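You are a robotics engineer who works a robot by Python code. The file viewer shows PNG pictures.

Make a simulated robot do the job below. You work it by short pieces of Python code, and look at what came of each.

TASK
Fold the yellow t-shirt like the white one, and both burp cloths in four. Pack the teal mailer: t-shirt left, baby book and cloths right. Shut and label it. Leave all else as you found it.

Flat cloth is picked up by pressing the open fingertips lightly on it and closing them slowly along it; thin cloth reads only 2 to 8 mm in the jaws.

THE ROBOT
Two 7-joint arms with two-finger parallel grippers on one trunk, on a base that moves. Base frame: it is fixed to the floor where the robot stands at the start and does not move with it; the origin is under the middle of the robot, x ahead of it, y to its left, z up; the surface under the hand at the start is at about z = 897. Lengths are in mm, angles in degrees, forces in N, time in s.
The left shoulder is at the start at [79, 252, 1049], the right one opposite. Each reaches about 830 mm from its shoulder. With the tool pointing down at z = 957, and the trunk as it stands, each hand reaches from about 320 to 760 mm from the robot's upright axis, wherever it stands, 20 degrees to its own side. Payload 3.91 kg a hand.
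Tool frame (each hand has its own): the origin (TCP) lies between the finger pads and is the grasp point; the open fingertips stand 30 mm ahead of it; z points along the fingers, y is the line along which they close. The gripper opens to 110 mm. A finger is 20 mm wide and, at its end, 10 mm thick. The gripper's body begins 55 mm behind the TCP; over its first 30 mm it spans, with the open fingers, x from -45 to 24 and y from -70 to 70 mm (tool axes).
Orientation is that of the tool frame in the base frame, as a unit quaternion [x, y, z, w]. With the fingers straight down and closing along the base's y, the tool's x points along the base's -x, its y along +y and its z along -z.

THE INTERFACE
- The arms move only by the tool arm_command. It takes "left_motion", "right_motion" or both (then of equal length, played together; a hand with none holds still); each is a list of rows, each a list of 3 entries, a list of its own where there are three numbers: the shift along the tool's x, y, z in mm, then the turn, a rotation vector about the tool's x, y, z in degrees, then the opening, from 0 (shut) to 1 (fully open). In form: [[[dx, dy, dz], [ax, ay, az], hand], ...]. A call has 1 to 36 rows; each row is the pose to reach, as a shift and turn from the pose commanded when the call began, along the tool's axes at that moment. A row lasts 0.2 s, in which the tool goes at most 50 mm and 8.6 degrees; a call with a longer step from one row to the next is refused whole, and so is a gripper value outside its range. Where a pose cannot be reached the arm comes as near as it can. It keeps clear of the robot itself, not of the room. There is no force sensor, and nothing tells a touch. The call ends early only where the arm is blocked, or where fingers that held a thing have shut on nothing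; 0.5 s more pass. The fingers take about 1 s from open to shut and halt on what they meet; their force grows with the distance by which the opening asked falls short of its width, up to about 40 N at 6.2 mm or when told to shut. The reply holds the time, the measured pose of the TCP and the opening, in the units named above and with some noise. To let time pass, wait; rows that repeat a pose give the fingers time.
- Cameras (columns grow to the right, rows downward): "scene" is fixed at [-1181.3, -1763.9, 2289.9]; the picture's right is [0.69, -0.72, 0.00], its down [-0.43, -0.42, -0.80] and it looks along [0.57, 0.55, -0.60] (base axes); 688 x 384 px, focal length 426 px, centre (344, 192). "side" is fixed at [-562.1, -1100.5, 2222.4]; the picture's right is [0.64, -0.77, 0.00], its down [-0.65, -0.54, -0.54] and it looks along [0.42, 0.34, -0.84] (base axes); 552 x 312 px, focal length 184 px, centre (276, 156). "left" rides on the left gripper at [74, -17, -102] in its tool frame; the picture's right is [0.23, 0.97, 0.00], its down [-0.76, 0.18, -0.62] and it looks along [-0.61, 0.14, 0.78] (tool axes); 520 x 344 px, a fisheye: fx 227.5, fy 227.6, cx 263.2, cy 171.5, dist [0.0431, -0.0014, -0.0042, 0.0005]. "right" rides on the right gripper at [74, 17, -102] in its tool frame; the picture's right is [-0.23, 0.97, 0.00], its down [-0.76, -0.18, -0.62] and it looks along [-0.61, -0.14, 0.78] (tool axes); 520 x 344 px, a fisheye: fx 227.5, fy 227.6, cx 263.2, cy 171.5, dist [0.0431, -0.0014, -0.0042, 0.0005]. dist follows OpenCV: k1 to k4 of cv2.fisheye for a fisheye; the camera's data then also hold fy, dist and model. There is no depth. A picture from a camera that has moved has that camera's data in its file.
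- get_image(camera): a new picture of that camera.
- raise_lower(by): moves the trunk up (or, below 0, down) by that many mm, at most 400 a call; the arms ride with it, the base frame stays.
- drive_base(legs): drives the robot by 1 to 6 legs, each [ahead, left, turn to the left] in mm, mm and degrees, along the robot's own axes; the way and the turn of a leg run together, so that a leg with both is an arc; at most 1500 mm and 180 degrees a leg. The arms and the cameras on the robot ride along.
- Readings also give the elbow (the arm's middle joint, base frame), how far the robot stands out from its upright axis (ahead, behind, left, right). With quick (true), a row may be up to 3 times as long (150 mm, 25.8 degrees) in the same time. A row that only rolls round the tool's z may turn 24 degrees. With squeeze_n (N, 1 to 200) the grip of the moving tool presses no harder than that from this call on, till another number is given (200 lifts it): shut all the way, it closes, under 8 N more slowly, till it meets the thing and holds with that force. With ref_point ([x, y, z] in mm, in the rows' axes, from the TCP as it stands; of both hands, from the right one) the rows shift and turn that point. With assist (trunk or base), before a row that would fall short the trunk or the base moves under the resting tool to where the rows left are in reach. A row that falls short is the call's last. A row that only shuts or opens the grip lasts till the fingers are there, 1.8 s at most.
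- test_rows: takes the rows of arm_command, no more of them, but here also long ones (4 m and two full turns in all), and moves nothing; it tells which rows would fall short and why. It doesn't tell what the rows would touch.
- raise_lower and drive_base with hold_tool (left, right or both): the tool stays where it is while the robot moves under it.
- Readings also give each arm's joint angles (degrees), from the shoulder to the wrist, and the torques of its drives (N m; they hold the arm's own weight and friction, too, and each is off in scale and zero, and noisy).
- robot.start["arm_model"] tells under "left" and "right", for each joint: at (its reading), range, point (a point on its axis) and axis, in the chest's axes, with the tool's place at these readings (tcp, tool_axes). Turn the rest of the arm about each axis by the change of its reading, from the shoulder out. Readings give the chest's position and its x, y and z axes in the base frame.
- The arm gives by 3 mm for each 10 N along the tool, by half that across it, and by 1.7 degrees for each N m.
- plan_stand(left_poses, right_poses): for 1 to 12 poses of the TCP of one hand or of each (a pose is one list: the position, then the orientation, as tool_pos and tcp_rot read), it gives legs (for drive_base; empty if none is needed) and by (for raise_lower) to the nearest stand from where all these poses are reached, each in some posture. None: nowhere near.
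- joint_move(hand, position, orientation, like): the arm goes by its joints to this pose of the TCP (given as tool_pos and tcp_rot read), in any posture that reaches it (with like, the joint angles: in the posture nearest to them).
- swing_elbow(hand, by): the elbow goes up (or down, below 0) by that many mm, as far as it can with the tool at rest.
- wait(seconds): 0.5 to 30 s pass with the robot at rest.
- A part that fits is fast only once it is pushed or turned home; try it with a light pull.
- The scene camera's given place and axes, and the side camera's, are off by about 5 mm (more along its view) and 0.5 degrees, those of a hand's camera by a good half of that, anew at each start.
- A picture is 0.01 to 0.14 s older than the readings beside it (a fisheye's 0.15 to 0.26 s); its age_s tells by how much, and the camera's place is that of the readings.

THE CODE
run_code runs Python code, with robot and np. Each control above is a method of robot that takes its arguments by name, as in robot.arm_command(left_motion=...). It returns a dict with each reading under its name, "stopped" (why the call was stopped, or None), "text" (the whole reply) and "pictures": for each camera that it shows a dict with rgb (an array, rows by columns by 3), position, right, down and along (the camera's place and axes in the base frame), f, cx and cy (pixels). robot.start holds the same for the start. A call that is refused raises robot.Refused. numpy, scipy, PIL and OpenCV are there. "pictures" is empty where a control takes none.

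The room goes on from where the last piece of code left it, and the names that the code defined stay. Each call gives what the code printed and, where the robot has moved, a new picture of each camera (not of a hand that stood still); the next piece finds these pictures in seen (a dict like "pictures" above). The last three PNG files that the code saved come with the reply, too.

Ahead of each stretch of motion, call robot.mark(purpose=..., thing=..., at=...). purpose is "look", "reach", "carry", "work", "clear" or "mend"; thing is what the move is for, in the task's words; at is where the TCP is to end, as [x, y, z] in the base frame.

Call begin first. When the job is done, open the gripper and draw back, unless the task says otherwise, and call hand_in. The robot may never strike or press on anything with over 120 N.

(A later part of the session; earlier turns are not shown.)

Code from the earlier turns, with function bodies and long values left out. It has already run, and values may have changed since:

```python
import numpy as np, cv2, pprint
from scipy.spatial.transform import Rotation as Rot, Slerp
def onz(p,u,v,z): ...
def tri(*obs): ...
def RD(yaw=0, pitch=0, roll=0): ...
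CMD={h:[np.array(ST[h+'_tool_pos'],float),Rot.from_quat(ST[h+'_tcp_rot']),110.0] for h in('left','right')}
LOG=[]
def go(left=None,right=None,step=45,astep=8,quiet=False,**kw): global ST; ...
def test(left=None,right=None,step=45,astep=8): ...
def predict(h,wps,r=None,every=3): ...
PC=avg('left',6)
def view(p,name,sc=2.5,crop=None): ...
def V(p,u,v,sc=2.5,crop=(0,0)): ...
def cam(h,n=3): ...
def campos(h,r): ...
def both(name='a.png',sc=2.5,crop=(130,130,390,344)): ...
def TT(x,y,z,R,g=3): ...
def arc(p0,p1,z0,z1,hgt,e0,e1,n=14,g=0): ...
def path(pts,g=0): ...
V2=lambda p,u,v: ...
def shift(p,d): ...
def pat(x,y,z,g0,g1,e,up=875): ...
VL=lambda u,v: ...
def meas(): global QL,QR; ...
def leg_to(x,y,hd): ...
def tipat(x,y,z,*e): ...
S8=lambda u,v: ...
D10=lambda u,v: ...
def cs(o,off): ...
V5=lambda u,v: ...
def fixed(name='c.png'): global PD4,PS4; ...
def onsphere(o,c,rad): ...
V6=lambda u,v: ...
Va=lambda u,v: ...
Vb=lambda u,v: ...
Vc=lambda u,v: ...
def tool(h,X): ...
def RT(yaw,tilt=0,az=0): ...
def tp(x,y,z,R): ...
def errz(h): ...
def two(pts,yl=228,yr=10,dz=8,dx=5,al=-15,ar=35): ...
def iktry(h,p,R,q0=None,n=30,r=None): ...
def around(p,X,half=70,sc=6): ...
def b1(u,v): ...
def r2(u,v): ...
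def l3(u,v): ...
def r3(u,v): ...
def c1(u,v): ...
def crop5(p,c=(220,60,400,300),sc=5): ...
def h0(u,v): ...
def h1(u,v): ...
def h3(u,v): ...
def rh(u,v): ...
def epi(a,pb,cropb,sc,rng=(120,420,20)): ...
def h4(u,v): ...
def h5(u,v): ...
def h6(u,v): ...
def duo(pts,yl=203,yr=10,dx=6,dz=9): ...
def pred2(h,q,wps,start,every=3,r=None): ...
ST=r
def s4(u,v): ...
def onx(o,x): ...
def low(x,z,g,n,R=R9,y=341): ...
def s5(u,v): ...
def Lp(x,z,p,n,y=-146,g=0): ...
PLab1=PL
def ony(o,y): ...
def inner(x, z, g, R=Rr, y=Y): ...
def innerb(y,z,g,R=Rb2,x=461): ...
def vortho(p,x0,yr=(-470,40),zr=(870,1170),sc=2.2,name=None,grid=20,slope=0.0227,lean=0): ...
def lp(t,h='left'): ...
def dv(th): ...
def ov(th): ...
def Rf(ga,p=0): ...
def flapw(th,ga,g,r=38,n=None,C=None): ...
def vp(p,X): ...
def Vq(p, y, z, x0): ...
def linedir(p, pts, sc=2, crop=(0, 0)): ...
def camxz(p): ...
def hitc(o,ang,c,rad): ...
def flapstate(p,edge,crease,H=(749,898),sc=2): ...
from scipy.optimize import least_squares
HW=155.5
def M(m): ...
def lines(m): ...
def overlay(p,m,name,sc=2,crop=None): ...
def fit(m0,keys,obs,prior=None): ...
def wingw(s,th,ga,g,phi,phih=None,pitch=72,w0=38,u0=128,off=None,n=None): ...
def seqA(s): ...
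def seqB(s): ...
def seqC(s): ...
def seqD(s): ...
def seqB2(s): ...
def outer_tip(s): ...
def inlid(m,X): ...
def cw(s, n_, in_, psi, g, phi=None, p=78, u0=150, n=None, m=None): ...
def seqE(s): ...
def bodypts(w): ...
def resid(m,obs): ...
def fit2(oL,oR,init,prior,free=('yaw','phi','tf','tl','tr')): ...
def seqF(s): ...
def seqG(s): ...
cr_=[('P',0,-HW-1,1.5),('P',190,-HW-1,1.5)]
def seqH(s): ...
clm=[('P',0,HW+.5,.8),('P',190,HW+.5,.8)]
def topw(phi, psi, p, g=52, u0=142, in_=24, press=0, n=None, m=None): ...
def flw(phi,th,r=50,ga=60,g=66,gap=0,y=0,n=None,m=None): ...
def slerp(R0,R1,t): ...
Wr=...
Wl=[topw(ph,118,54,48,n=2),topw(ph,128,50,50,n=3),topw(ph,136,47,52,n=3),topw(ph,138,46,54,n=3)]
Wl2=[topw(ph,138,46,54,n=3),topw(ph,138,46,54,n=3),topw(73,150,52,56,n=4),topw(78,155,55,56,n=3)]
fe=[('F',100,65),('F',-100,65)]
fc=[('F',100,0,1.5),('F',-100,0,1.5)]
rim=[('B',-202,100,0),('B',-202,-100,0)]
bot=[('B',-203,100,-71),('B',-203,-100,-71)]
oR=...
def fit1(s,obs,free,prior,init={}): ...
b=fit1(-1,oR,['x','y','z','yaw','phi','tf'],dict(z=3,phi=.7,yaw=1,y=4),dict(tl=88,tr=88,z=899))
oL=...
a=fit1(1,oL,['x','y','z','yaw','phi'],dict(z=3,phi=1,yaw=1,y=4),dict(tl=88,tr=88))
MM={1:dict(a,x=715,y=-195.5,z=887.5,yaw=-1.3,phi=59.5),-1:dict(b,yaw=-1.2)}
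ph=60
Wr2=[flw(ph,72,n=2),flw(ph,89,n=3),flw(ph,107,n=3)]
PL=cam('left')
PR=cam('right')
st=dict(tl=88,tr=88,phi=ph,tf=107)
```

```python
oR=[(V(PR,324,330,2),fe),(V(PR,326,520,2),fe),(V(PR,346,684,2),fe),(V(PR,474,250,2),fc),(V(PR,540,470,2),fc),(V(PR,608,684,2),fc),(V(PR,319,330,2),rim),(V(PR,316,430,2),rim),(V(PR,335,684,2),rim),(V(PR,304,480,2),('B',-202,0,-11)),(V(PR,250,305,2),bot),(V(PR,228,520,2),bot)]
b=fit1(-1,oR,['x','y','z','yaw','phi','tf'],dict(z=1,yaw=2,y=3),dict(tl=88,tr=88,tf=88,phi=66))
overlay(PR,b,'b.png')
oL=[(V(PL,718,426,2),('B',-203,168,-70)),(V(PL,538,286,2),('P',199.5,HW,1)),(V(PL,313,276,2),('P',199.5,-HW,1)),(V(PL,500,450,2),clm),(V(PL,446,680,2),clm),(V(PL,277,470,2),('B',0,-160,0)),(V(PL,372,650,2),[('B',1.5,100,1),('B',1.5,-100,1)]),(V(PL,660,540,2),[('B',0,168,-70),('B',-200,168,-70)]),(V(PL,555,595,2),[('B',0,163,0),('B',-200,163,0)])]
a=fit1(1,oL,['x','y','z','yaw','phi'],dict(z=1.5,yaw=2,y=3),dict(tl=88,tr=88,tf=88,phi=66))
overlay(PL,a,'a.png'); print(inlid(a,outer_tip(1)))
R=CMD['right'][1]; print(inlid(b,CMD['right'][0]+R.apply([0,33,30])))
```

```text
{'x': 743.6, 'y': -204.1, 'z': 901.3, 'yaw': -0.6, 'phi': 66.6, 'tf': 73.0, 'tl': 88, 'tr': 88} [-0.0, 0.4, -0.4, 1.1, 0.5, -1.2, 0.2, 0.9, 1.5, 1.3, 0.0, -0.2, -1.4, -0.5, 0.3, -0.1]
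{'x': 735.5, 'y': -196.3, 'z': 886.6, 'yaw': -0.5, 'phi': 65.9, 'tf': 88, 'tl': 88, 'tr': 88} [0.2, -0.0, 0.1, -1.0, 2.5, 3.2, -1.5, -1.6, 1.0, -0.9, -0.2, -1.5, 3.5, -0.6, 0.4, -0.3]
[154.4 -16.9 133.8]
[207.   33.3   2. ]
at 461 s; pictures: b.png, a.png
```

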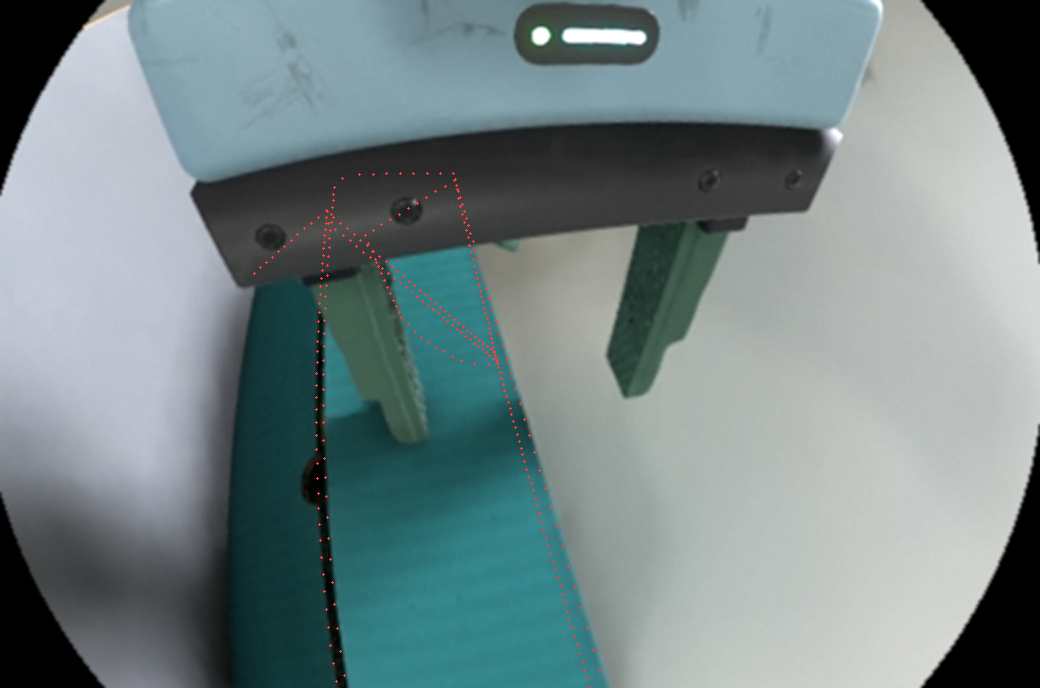

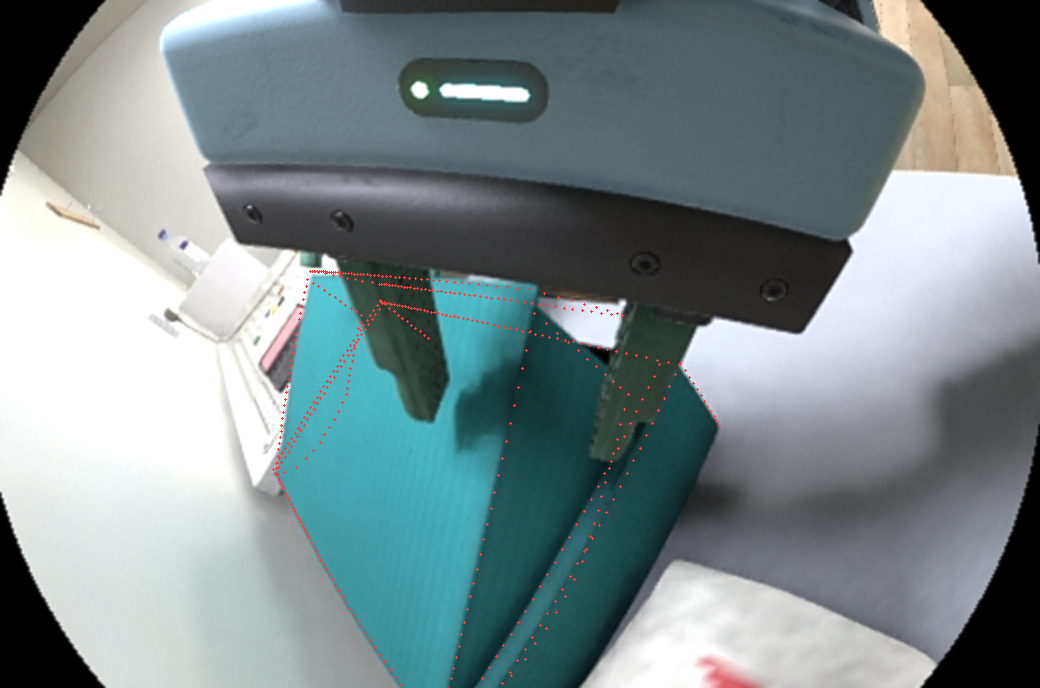

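```python
MM={1:dict(a,yaw=-0.7),-1:dict(b,yaw=-0.7,tf=76)}
Bf=M(MM[1])[2]
Rs=RD(180-0.7,-31,0); print(Rs.apply([0,0,1]),Rs.apply([1,0,0]))
R0=CMD['left'][1]; print((CMD['left'][0]+R0.apply([0,0,30])).round(),np.degrees((R0.inv()*Rs).magnitude()))
E=Bf(2,96,1.5); f=Rs.apply([0,0,1]); xs=Rs.apply([1,0,0])
tipS=E+xs*12.5+f*17; print(E,tipS)
Wl=[(*tp(640,-55,975,slerp(R0,Rs,.35)),66,2),(*tp(725,-90,935,slerp(R0,Rs,.9)),95,3),(*tp(*(tipS-f*24+xs*4),Rs),104,2),(*tp(*tipS,Rs),104,2)]
predict('left',Wl,every=2); test(left=Wl)
def clear_lid(w,m):
    q=np.array([inlid(m,p) for p in bodypts(w)]); k=(q[:,0]>0)&(q[:,0]<205); return (-q[k,1]).min() if k.any() else None
print([clear_lid(w,MM[1]) for w in Wl],[bodypts(w)[:,0].max().round() for w in Wl])
```

```text
[ 0.51499964 -0.00629222 -0.8571673 ] [ 0.85710333 -0.01047201  0.51503807]
[595. -42. 949.] 44.43203680064799
[ 738.67268282 -100.33159851  888.1       ] [ 758.14146828 -100.56946643  879.96613182]
0 [607. -36. 987.] err 0.0 0.0 [71, 29, -55, 95, 59, -74, -109] elbow [ 337.  261. 1072.] wrist [ 541.   42. 1147.]
2 [649. -56. 991.] err 0.0 0.0 [78, 21, -61, 83, 53, -77, -116] elbow [ 369.  216. 1098.] wrist [ 573.   -8. 1158.]
4 [690. -78. 971.] err 0.0 0.0 [83, 12, -68, 69, 46, -74, -123] elbow [ 387.  164. 1114.] wrist [ 603.  -55. 1138.]
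6 [722. -94. 945.] err 0.0 0.0 [84, 3, -72, 52, 42, -68, -130] elbow [ 392.  112. 1121.] wrist [ 627.  -89. 1109.]
8 [ 738. -100.  917.] err 0.0 0.0 [84, -3, -73, 38, 42, -62, -134] elbow [ 389.   75. 1121.] wrist [ 640.  -99. 1080.]
9 [ 743. -100.  906.] err 0.0 0.0 [84, -6, -73, 33, 42, -59, -137] elbow [ 387.   62. 1121.] wrist [ 645.  -99. 1069.]
10 rows: every row is in reach
[np.float64(77.6), np.float64(48.5), np.float64(31.4), np.float64(14.4)] [np.float64(687.0), np.float64(750.0), np.float64(770.0), np.float64(779.0)]
at 461 s; pictures: scene, side
```

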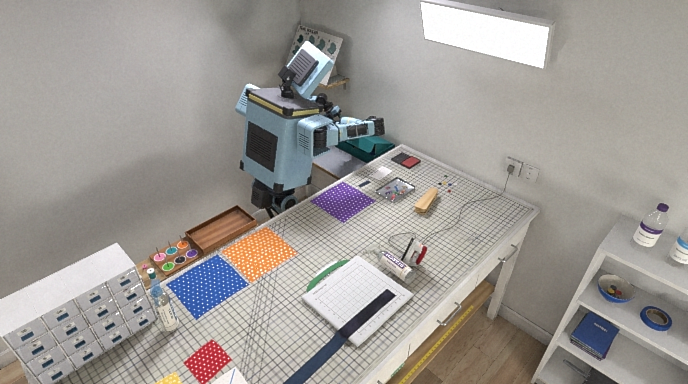

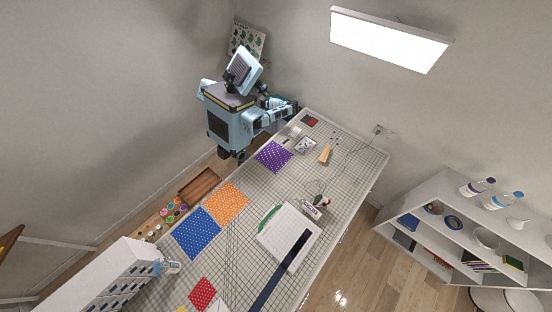

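```python
Rs=RD(180-0.7,-33,0); f=Rs.apply([0,0,1]); xs=Rs.apply([1,0,0]); tipS=E+xs*12.5+f*16
Wl=[(*tp(640,-57,972,slerp(R0,Rs,.35)),66,2),(*tp(725,-90,932,slerp(R0,Rs,.9)),95,3),(*tp(*(tipS-f*22+xs*4),Rs),104,2),(*tp(*tipS,Rs),104,2)]
robot.mark(purpose="reach",thing="teal mailer's back edge, to steady it",at=[float(v) for v in Wl[-1][0]])
r=go(left=Wl)
PL=cam('left'); PR=cam('right')
overlay(PL,MM[1],'a.png'); overlay(PR,MM[-1],'b.png')
```

```text
left [741.3, -100.0, 908.6] err [-0.2  0.4  2. ] ang 0.2 grip 104.2 elbow [386.9, 74.1, 1114.9] q [83, -4, -73, 38, 39, -59, -133]
right [529.6, -200.0, 997.2] err [-1.3 -0.3  0.7] ang 0.2 grip 66.1 elbow [392.9, -485.1, 1198.0] q [101, 23, -113, 121, 17, -91, 22]
t 463.2 stopped None chest [56.7, -129.9, 1233.6] out [720.0, 280.0, 310.0, 420.0]
at 463 s; pictures: scene, left, side, a.png, b.png
```

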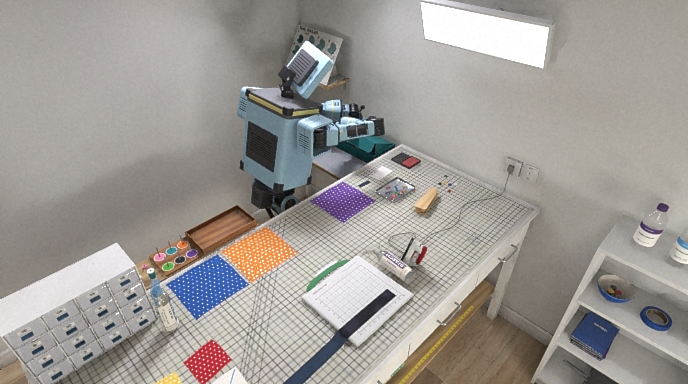

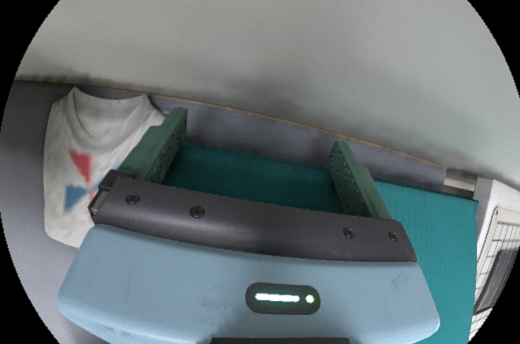

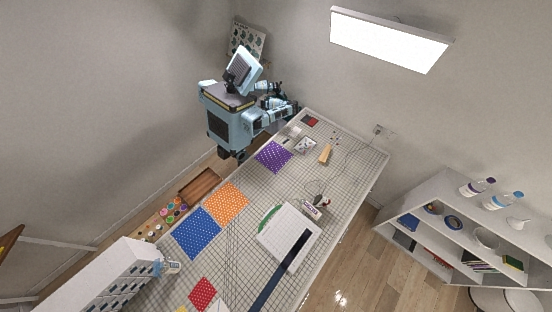

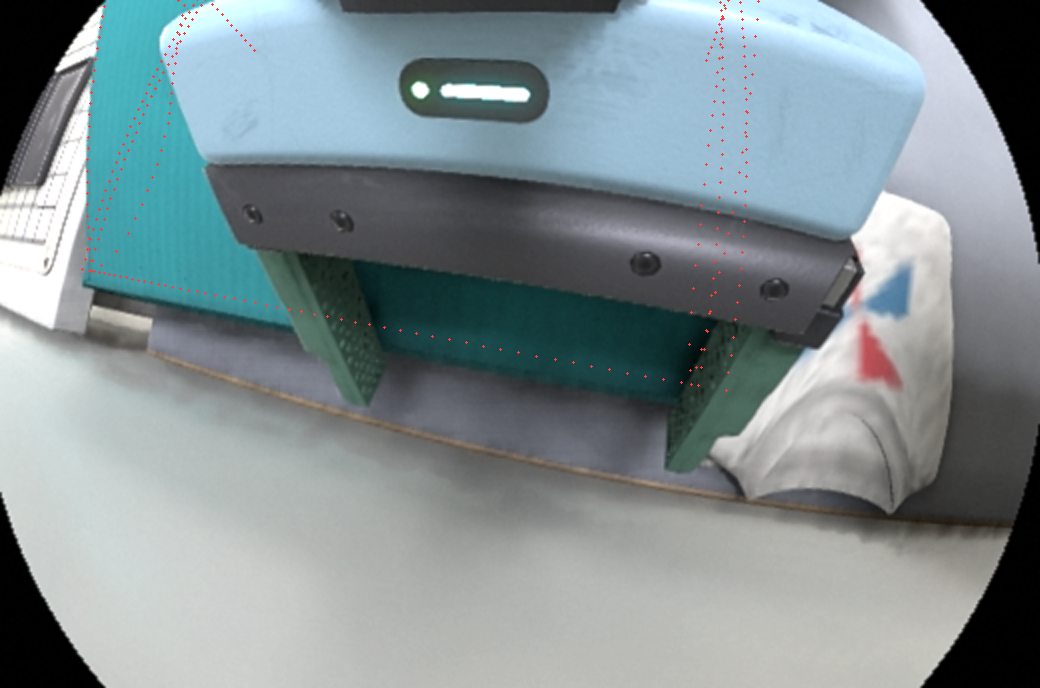

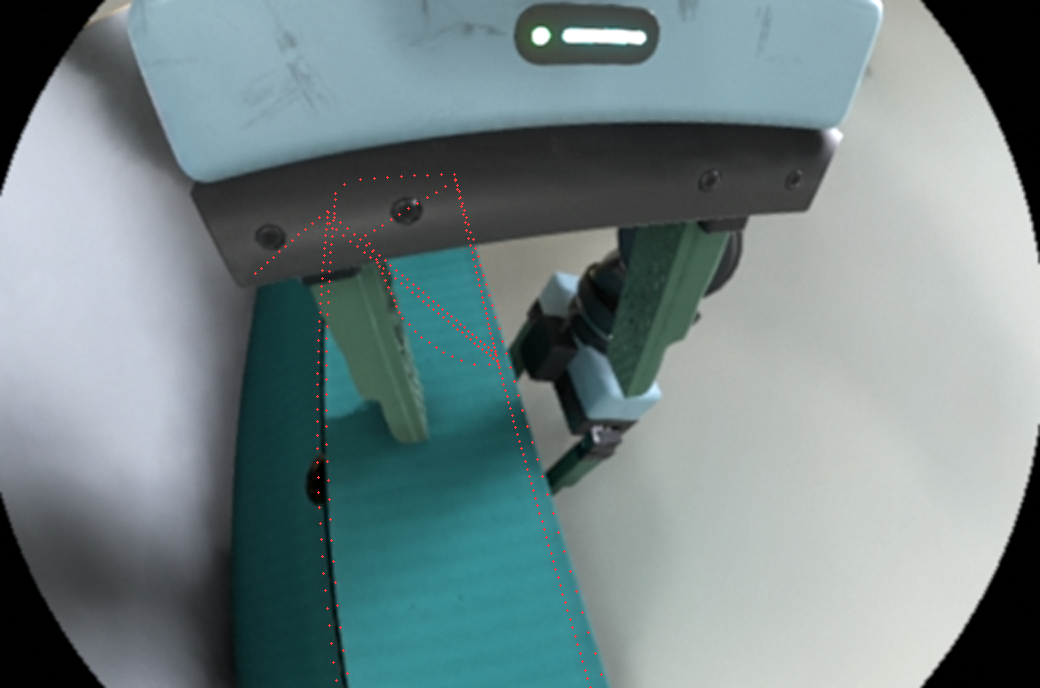

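```python
MM[-1]['x']=745.0; MM[1]['x']=738.5
ph=66
Wr2=[flw(ph,86,38,g=52,n=3),flw(ph,97,38,g=46,n=2),flw(ph,108,38,g=42,n=2)]
print([(w[0]-CMD['right'][0]).round(1) for w in Wr2])
robot.mark(purpose="work",thing="mailer lid's front flap",at=[float(v) for v in flw(75,104,36,g=38)[0]])
r=go(right=Wr2)
PL=cam('left'); PR=cam('right')
st=dict(phi=ph,tf=108)
overlay(PL,dict(MM[1],**st),'a.png'); overlay(PR,dict(MM[-1],**st),'b.png')
```

```text
[array([ 0.2, -1.8, -9.6]), array([  5.3,  -1.8, -15.2]), array([ 11.4,  -1.9, -18.7])]
left [741.4, -99.9, 908.5] err [-0.1  0.5  1.9] ang 0.3 grip 104.2 elbow [386.9, 74.1, 1114.9] q [83, -4, -73, 38, 39, -59, -133]
right [538.9, -201.6, 979.3] err [-3.4  0.   1.5] ang 0.4 grip 42.6 elbow [391.1, -486.9, 1188.0] q [100, 23, -114, 118, 14, -88, 22]
t 464.9 stopped None chest [56.5, -129.6, 1233.5] out [720.0, 280.0, 310.0, 430.0]
at 465 s; pictures: scene, right, side, a.png, b.png
```

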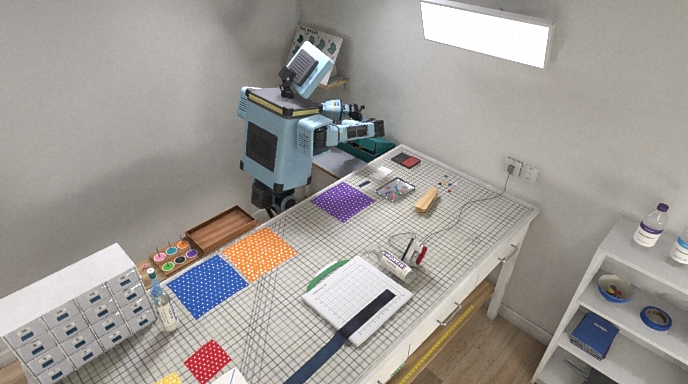

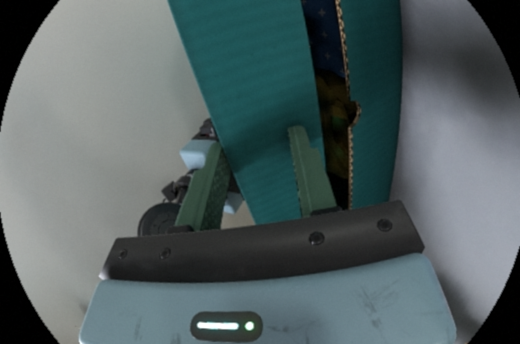

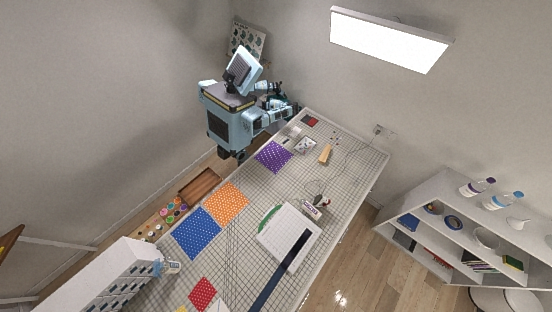

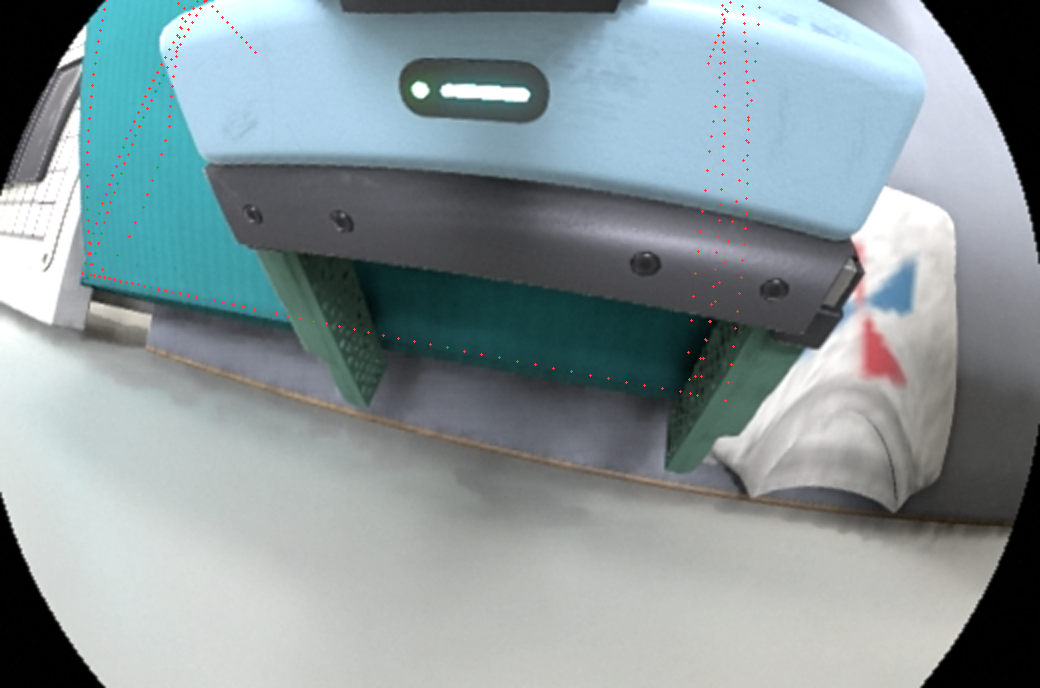

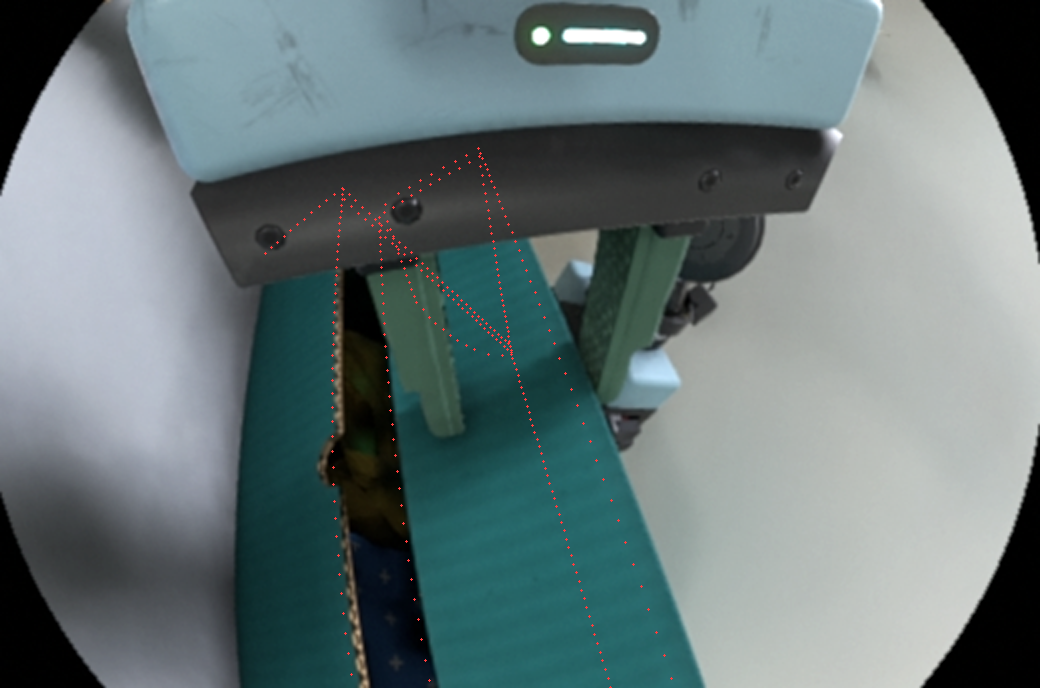

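```python
oR=[(V(PR,380,330,2),fe),(V(PR,410,540,2),fe),(V(PR,437,684,2),fe),(V(PR,529,242,2),fc),(V(PR,625,460,2),fc),(V(PR,703,684,2),fc),(V(PR,340,290,2),rim),(V(PR,340,420,2),rim),(V(PR,363,684,2),rim),(V(PR,322,466,2),('B',-202,0,-11)),(V(PR,259,305,2),bot),(V(PR,236,560,2),bot)]
b=fit1(-1,oR,['x','y','z','yaw','phi','tf'],dict(z=1,yaw=2,y=3),dict(tf=103,phi=64))
overlay(PR,b,'b.png')
R=Rot.from_quat(ST['right_tcp_rot']); P=np.array(ST['right_tool_pos']); g=ST['right_grip_width']
print('lower',inlid(b,P+R.apply([0,g/2,30])),'upper',inlid(b,P+R.apply([0,-g/2,30])))
t=np.radians(b['tf']); print('edge radius',np.hypot(199+65*np.cos(t),65*np.sin(t)))
```

```text
{'x': 748.6, 'y': -204.0, 'z': 900.9, 'yaw': 0.2, 'phi': 64.2, 'tf': 94.4, 'tl': 88, 'tr': 88} [2.1, -0.7, -1.0, 1.5, -1.4, 0.3, -0.3, -0.1, 1.5, 0.2, -0.0, -0.7, -0.7, -0.4, 0.5, 0.0]
lower [194.5  44.1   3.1] upper [191.5   1.6   2.7]
edge radius 204.5514085562825
at 465 s; pictures: b.png
```

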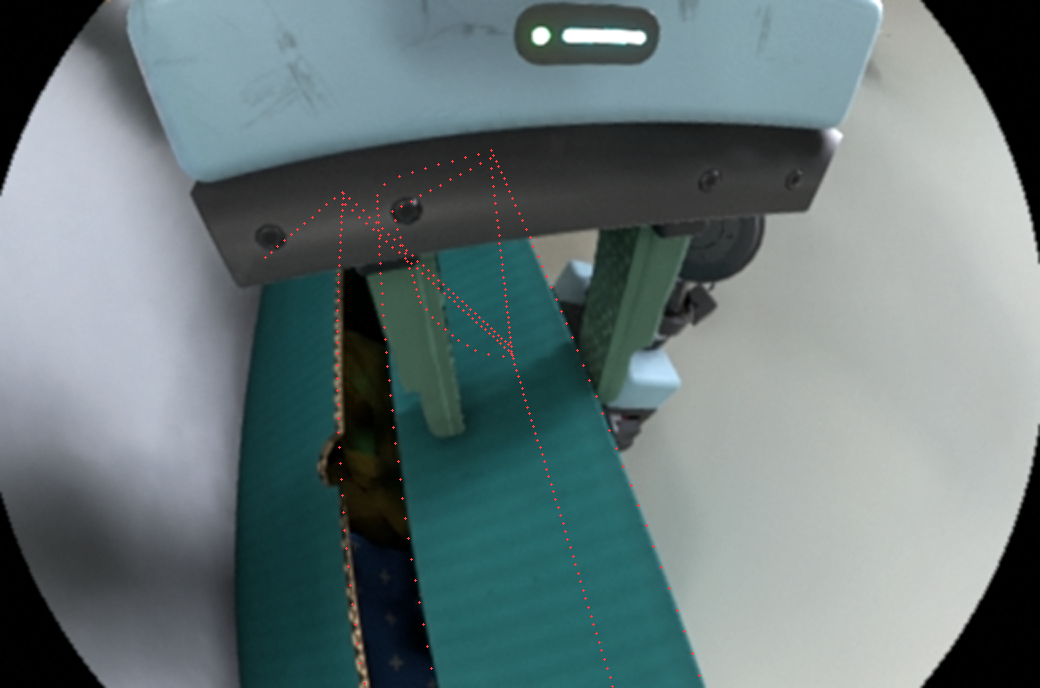

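```python
MM[-1]=dict(b,x=749.5,yaw=-0.7,z=902)
Wr2=[flw(65.5,110,41,g=41,n=2),flw(70,112,41,g=40,n=3)]
print([(w[0]-CMD['right'][0]).round(1) for w in Wr2])
r=go(right=Wr2)
PR=cam('right')
overlay(PR,dict(b,phi=70,tf=107),'b.png')
```

```text
[array([ 5.7,  0.1, -1.3]), array([  4.2,   0.1, -16.4])]
left [741.4, -99.9, 908.5] err [-0.1  0.5  1.9] ang 0.3 grip 104.2 elbow [387.1, 74.8, 1113.9] q [83, -3, -73, 38, 39, -59, -133]
right [542.6, -201.2, 963.2] err [-3.9  0.3  1.8] ang 0.2 grip 40.6 elbow [391.9, -482.2, 1181.0] q [99, 22, -115, 116, 13, -87, 24]
t 466.3 stopped None chest [56.8, -129.7, 1233.0] out [720.0, 280.0, 310.0, 420.0]
at 466 s; pictures: scene, right, side, b.png
```

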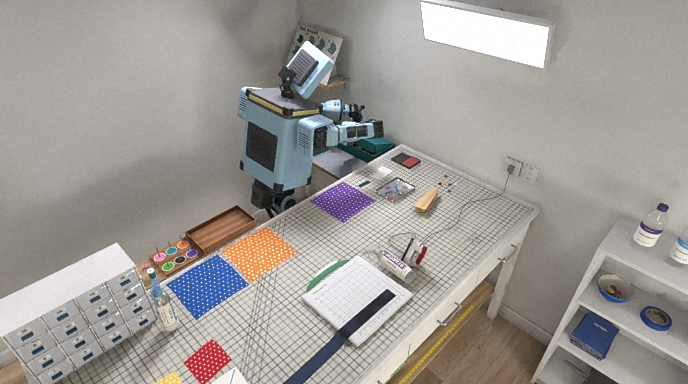

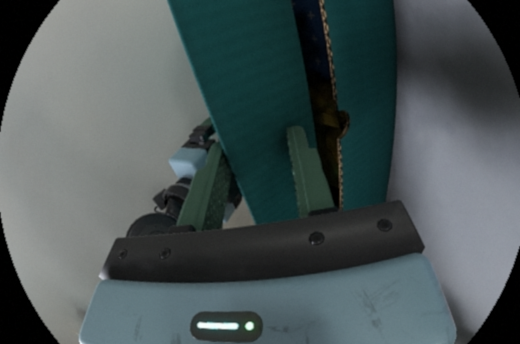

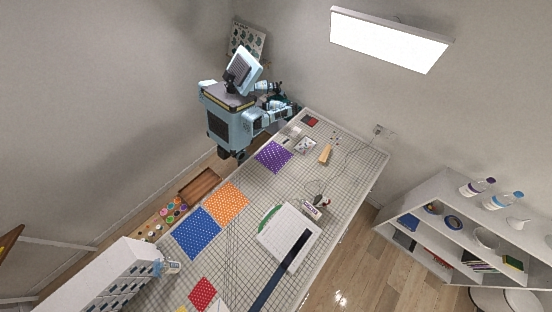

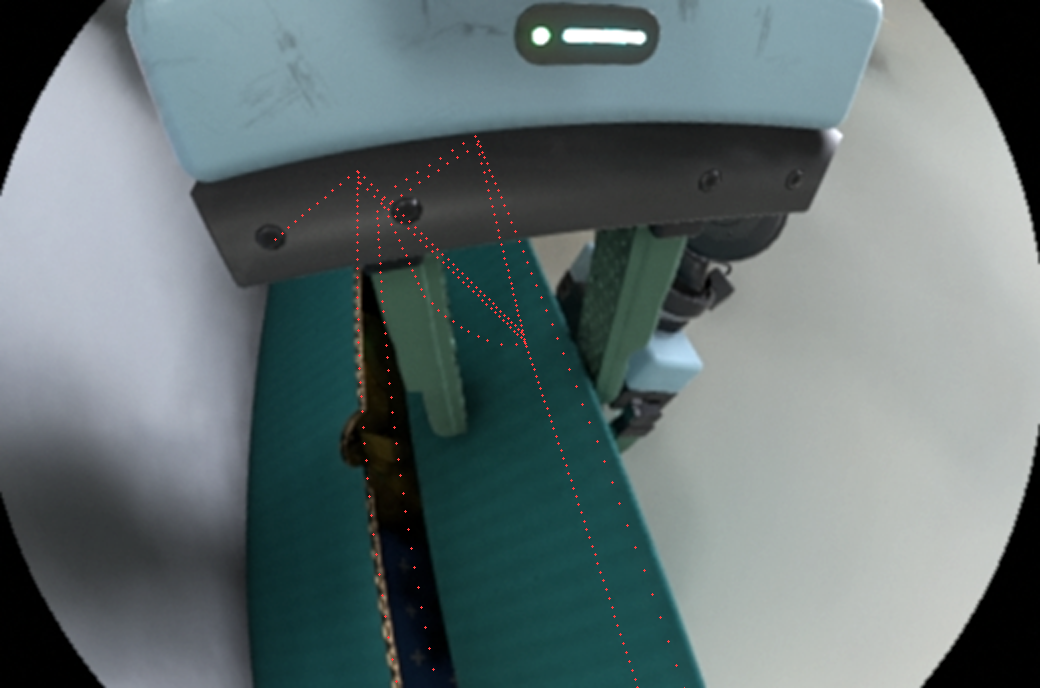

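```python
oR=[(V(PR,413,425,2),fe),(V(PR,426,540,2),fe),(V(PR,456,684,2),fe),(V(PR,529,242,2),fc),(V(PR,622,460,2),fc),(V(PR,705,684,2),fc),(V(PR,358,290,2),rim),(V(PR,362,400,2),rim),(V(PR,396,684,2),rim),(V(PR,344,440,2),('B',-202,0,-11)),(V(PR,266,305,2),bot),(V(PR,247,560,2),bot)]
b=fit1(-1,oR,['x','y','z','yaw','phi','tf'],dict(z=1,yaw=2,y=3),dict(tf=103,phi=68))
overlay(PR,b,'b.png')
R=Rot.from_quat(ST['right_tcp_rot']); P=np.array(ST['right_tool_pos']); g=ST['right_grip_width']
print('lower',inlid(b,P+R.apply([0,g/2,30])),'upper',inlid(b,P+R.apply([0,-g/2,30])))
t=np.radians(b['tf']); print('edge radius',np.hypot(199+65*np.cos(t),65*np.sin(t)), M(b)[1](0,65)-M(b)[2](-202,0,0))
```

```text
{'x': 747.7, 'y': -203.5, 'z': 901.6, 'yaw': -0.3, 'phi': 68.8, 'tf': 110.9, 'tl': 88, 'tr': 88} [-1.2, 1.0, 0.1, 1.5, -0.2, -0.8, 0.6, 0.5, 0.5, 0.7, -0.1, 0.0, -0.8, -0.4, 0.2, 0.2]
lower [187.   41.4   1.2] upper [180.7   1.3   0.9]
edge radius 186.0031934069985 [16.12700484 -0.08444157  6.96418045]
at 466 s; pictures: b.png
```

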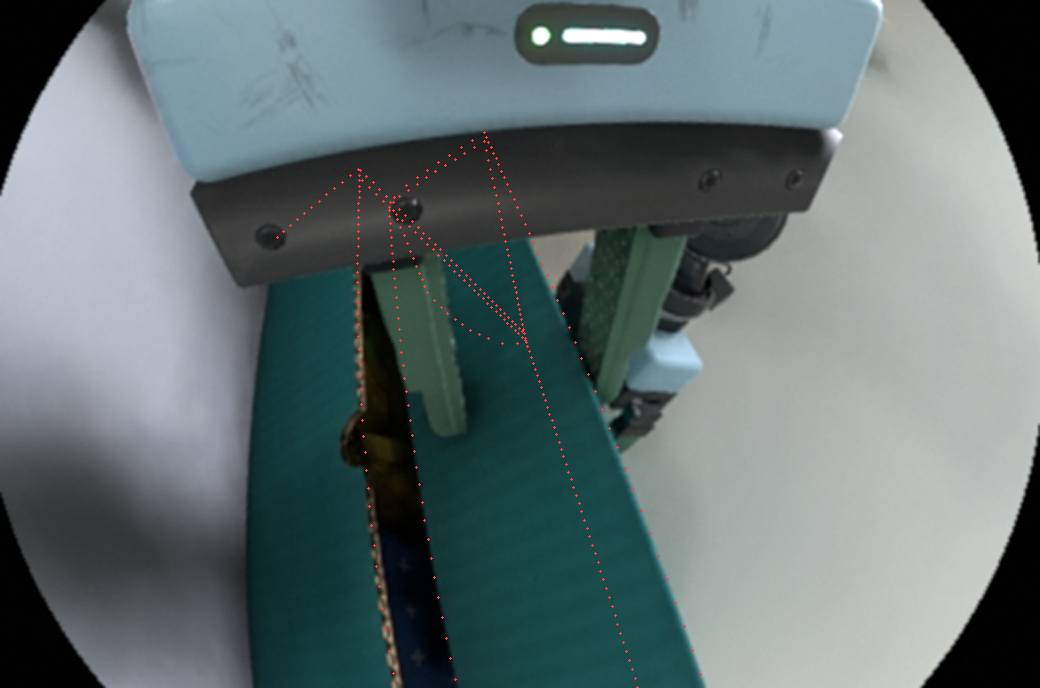

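```python
MM[-1]=dict(b,x=748.5,yaw=-0.6)
def upw(phi,u,ga,g,press=0,n=None,y=0):
    m=dict(MM[-1],phi=phi); Pn=M(m)[3]; R=RD(90+m['yaw'],0,-ga)
    P=Pn(u,y,-(1+press)); return (*tp(*(P+R.apply([0,g/2,0])),R),g,n)
Wr2=[upw(75,176.5,60,37,0.5,3),upw(76.5,180,40,37,n=3),upw(82,181,28,40,n=2),upw(87,181,24,42,-1,n=3)]
print([(w[0]-CMD['right'][0]).round(1) for w in Wr2]); test(right=Wr2)
robot.mark(purpose="work",thing="mailer lid",at=[float(v) for v in upw(90,181,22,42)[0]])
r=go(right=Wr2)
PR=cam('right'); PL=cam('left')
overlay(PR,dict(b,phi=87,tf=91),'b.png'); view(PL,'a.png',2)
```

```text
[array([ -4.1,   0.2, -16.5]), array([-6.7,  0.2, -7.6]), array([ -9.1,   0.2, -18.5]), array([-10.1,   0.2, -31.4])]
11 rows: every row is in reach
left [741.7, -100.1, 907.9] err [0.2 0.3 1.3] ang 0.3 grip 104.2 elbow [387.1, 74.1, 1114.9] q [83, -3, -73, 38, 39, -59, -133]
right [535.7, -201.3, 930.8] err [-0.7 -0.   0.9] ang 0.3 grip 42.8 elbow [390.9, -488.9, 1195.1] q [100, 24, -106, 104, 56, -72, 1]
t 469.1 stopped None chest [56.9, -129.6, 1233.7] out [720.0, 280.0, 310.0, 430.0]
at 469 s; pictures: scene, right, side, b.png, a.png
```

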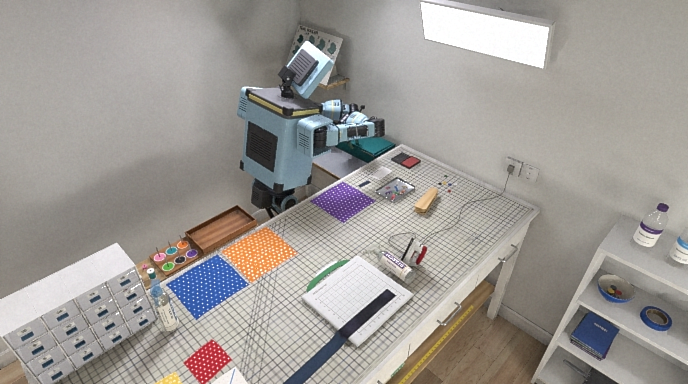

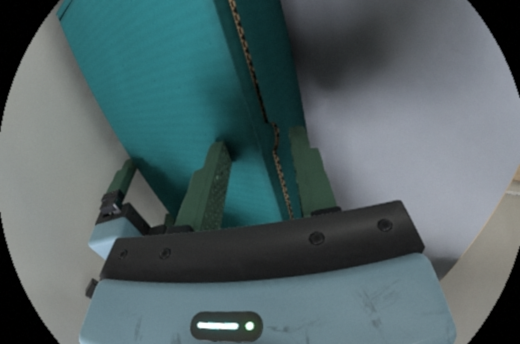

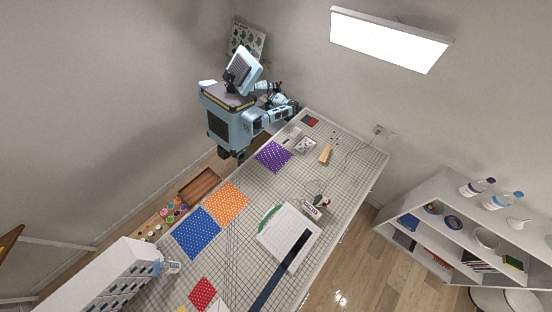

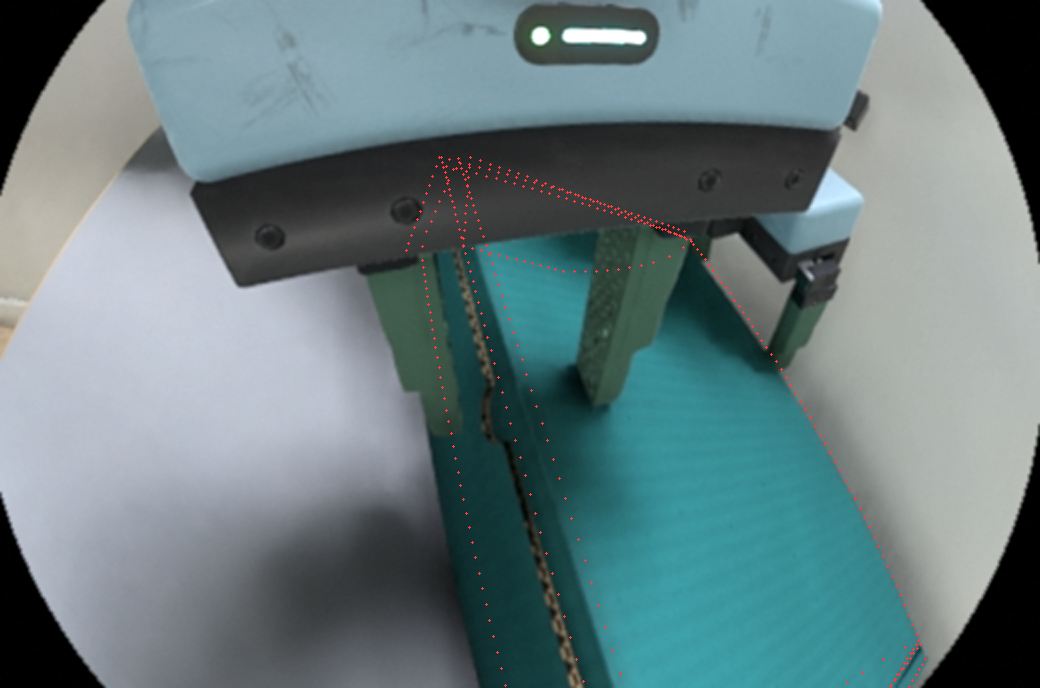

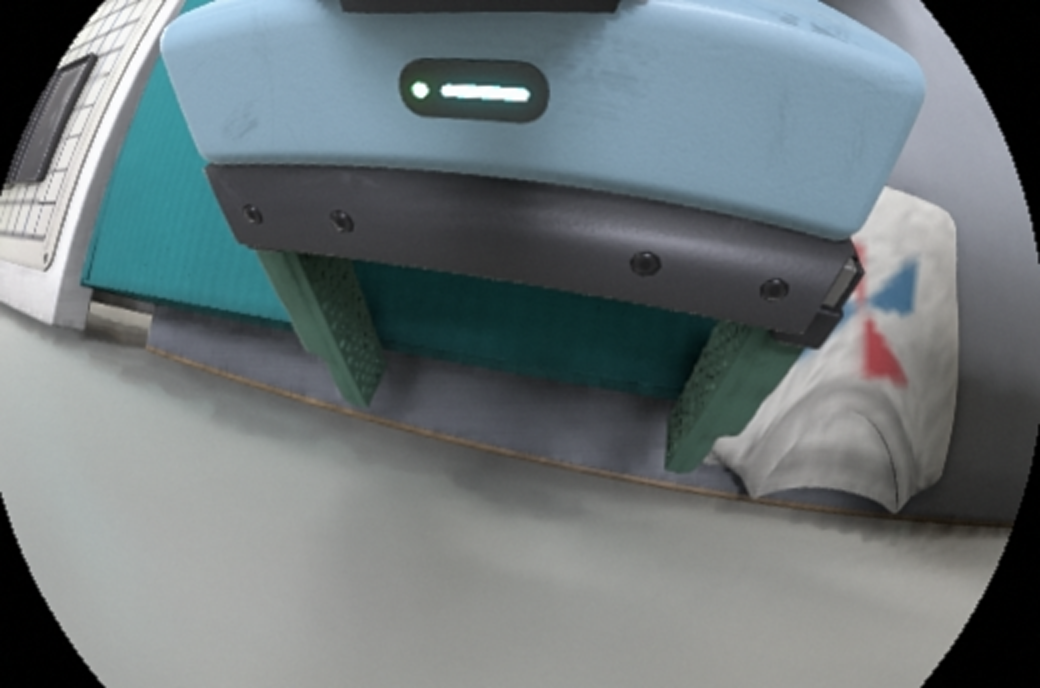

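```python
w=upw(90,181,22,42,0.5,n=4)
print((w[0]-CMD['right'][0]).round(1))
r=go(right=[w])
PR=cam('right'); view(PR,'b.png',2)
```

```text
[ 0.4 -0.  -9.9]
left [741.7, -100.1, 907.9] err [0.2 0.3 1.3] ang 0.3 grip 104.2 elbow [387.1, 74.1, 1114.9] q [83, -3, -73, 38, 39, -59, -133]
right [536.1, -201.3, 921.6] err [-0.7 -0.   1.6] ang 0.3 grip 42.8 elbow [392.1, -486.0, 1190.1] q [99, 23, -106, 103, 58, -72, -1]
t 470.2 stopped None chest [56.9, -129.6, 1233.7] out [720.0, 280.0, 310.0, 420.0]
at 470 s; pictures: scene, right, side, b.png
```

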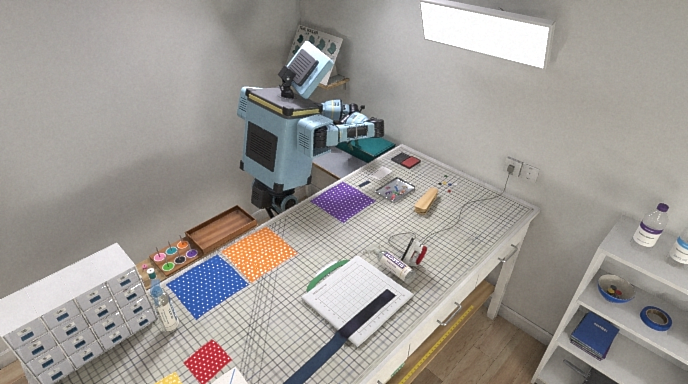

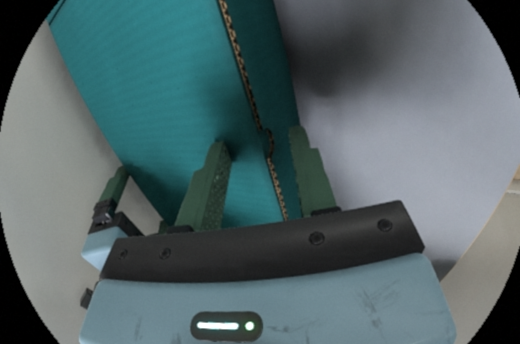

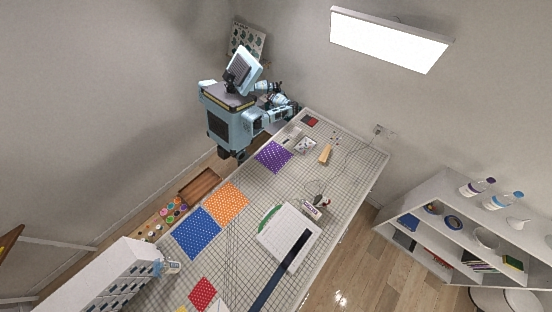

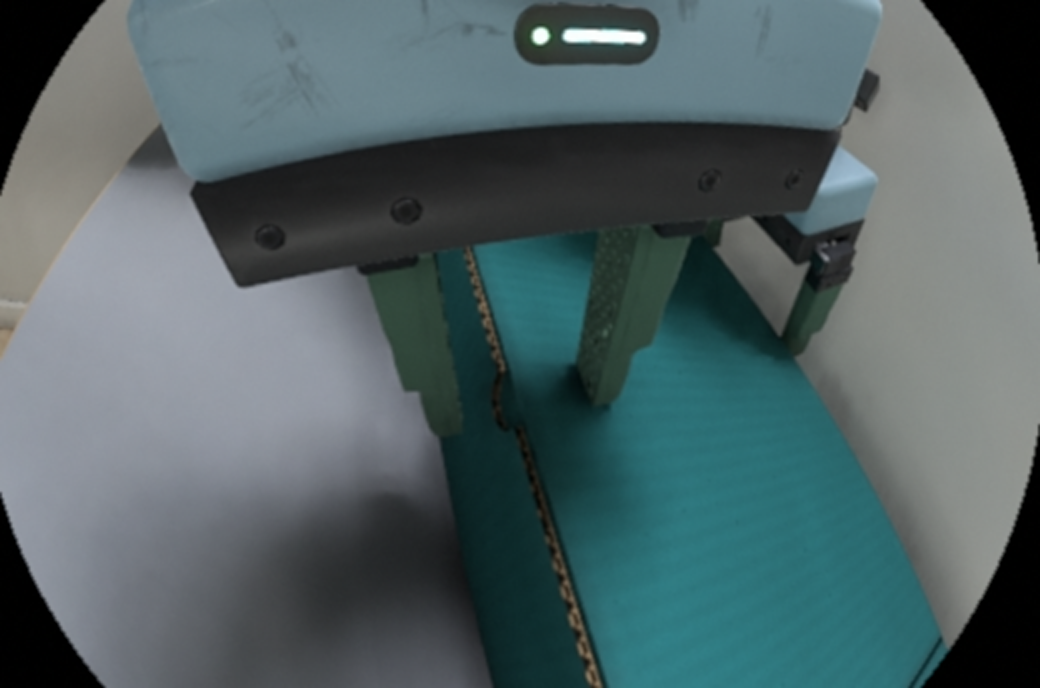

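```python
def camfrom(P,R,ref,h):
    R0=Rot.from_quat(ST[h+'_tcp_rot']); P0=np.array(ST[h+'_tool_pos']); d=R*R0.inv(); c=dict(ref)
    c['position']=np.array(P)+d.apply(np.array(ref['position'])-P0)
    for k in('right','down','along'): c[k]=d.apply(ref[k])
    return c
PL=cam('left')
def camat(t):
    r=min(LOG,key=lambda r:abs(r['t']-t)); return camfrom(r['left_tool_pos'],Rot.from_quat(r['left_tcp_rot']),PL,'left')
C1=camat(355.1); C2=camat(359.4); print(C1['position'],C2['position'],camat(370.8)['position'],PLab1['position'])
nl=tri(V(C1,43,295,2),V(C2,38,181,2),V(PLab1,132,459,2)); nr=tri(V(C1,72,309,2),V(C2,72,184,2),V(PLab1,190,471,2))
fr=tri(V(C1,207,248,2),V(PLab1,256,397,2)); fl=tri(V(C1,153,243,2),V(PLab1,197,394,2))
print(nl,nr,fr,fl,sep='\n')
print('base near right',tri(V(C1,168,389,2),V(C2,167,278,2),V(PLab1,257,510,2)),'top far right',tri(V(C1,250,246,2),V(PLab1,289,387,2)))
view(PLab1,'a.png',9,(55,180,165,265))
```

```text
[521.34995765 147.24161583 986.72728733] [543.44832474 159.65593289 932.64884371] [ 427.51715603  165.55823307 1097.41922314] [ 428.23848741  167.764627   1096.87305453]
(array([642.6, 514.8, 894.1]), [0.8, 2.0, 2.9])
(array([636.8, 437.2, 894.9]), [4.1, 4.2, 1.7])
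(array([756.5, 441.7, 890.4]), [1.9, 1.9])
(array([760.4, 525.4, 889.6]), [2.4, 2.4])
base near right (array([674.9, 422.7, 817.4]), [0.6, 1.9, 1.2]) top far right (array([784.2, 419. , 884.9]), [0.9, 0.9])
at 470 s; pictures: a.png
```

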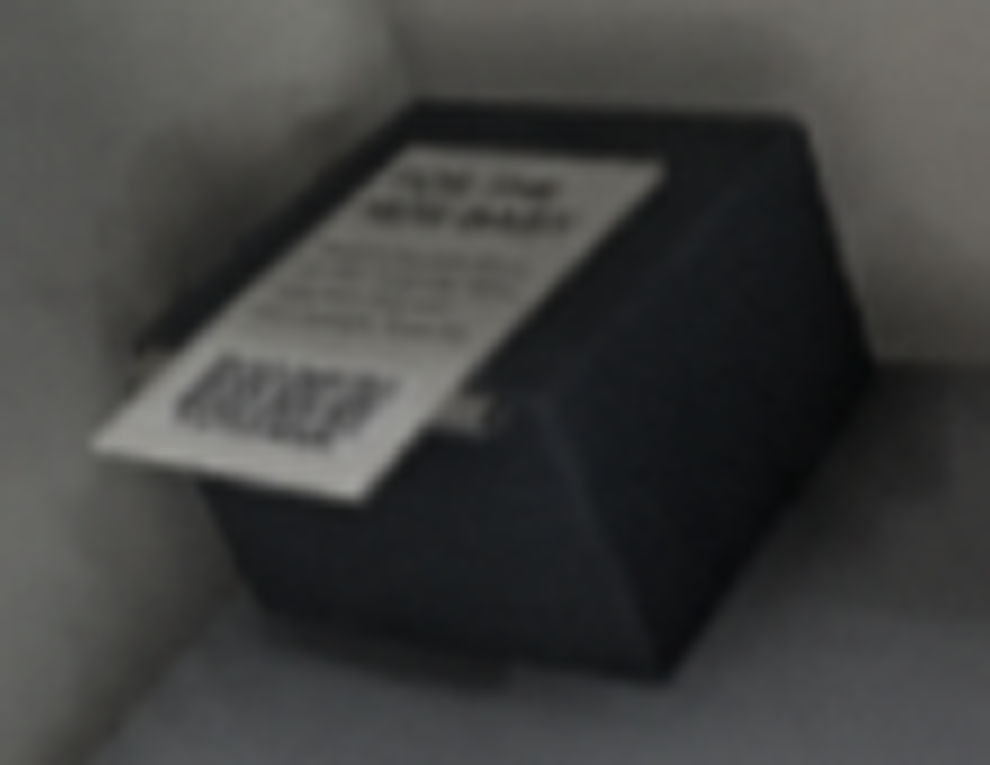

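```python
for p,uv in [(C1,(88,357)),(C1,(2,411)),(PLab1,(150,512)),(PLab1,(62,612)),(C2,(88,256)),(C2,(2,305))]: print('wall',onz(*V(p,*uv,2),818).round())
for p,uv in [(C1,(265,322)),(PLab1,(305,440)),(PLab1,(590,448))]: print('back',onz(*V(p,*uv,2),818).round())
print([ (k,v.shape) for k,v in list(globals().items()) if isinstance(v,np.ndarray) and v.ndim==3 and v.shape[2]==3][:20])
import os; print(os.listdir('.'))
view(PC,'a.png',2.4)
```

```text
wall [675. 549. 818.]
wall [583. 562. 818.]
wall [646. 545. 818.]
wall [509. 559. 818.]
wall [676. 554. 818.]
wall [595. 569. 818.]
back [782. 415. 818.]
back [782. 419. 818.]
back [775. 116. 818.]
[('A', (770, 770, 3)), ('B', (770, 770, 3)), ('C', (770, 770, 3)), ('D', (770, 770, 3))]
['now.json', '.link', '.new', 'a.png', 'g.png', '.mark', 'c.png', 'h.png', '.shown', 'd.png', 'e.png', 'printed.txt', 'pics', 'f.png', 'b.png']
at 470 s; pictures: a.png
```

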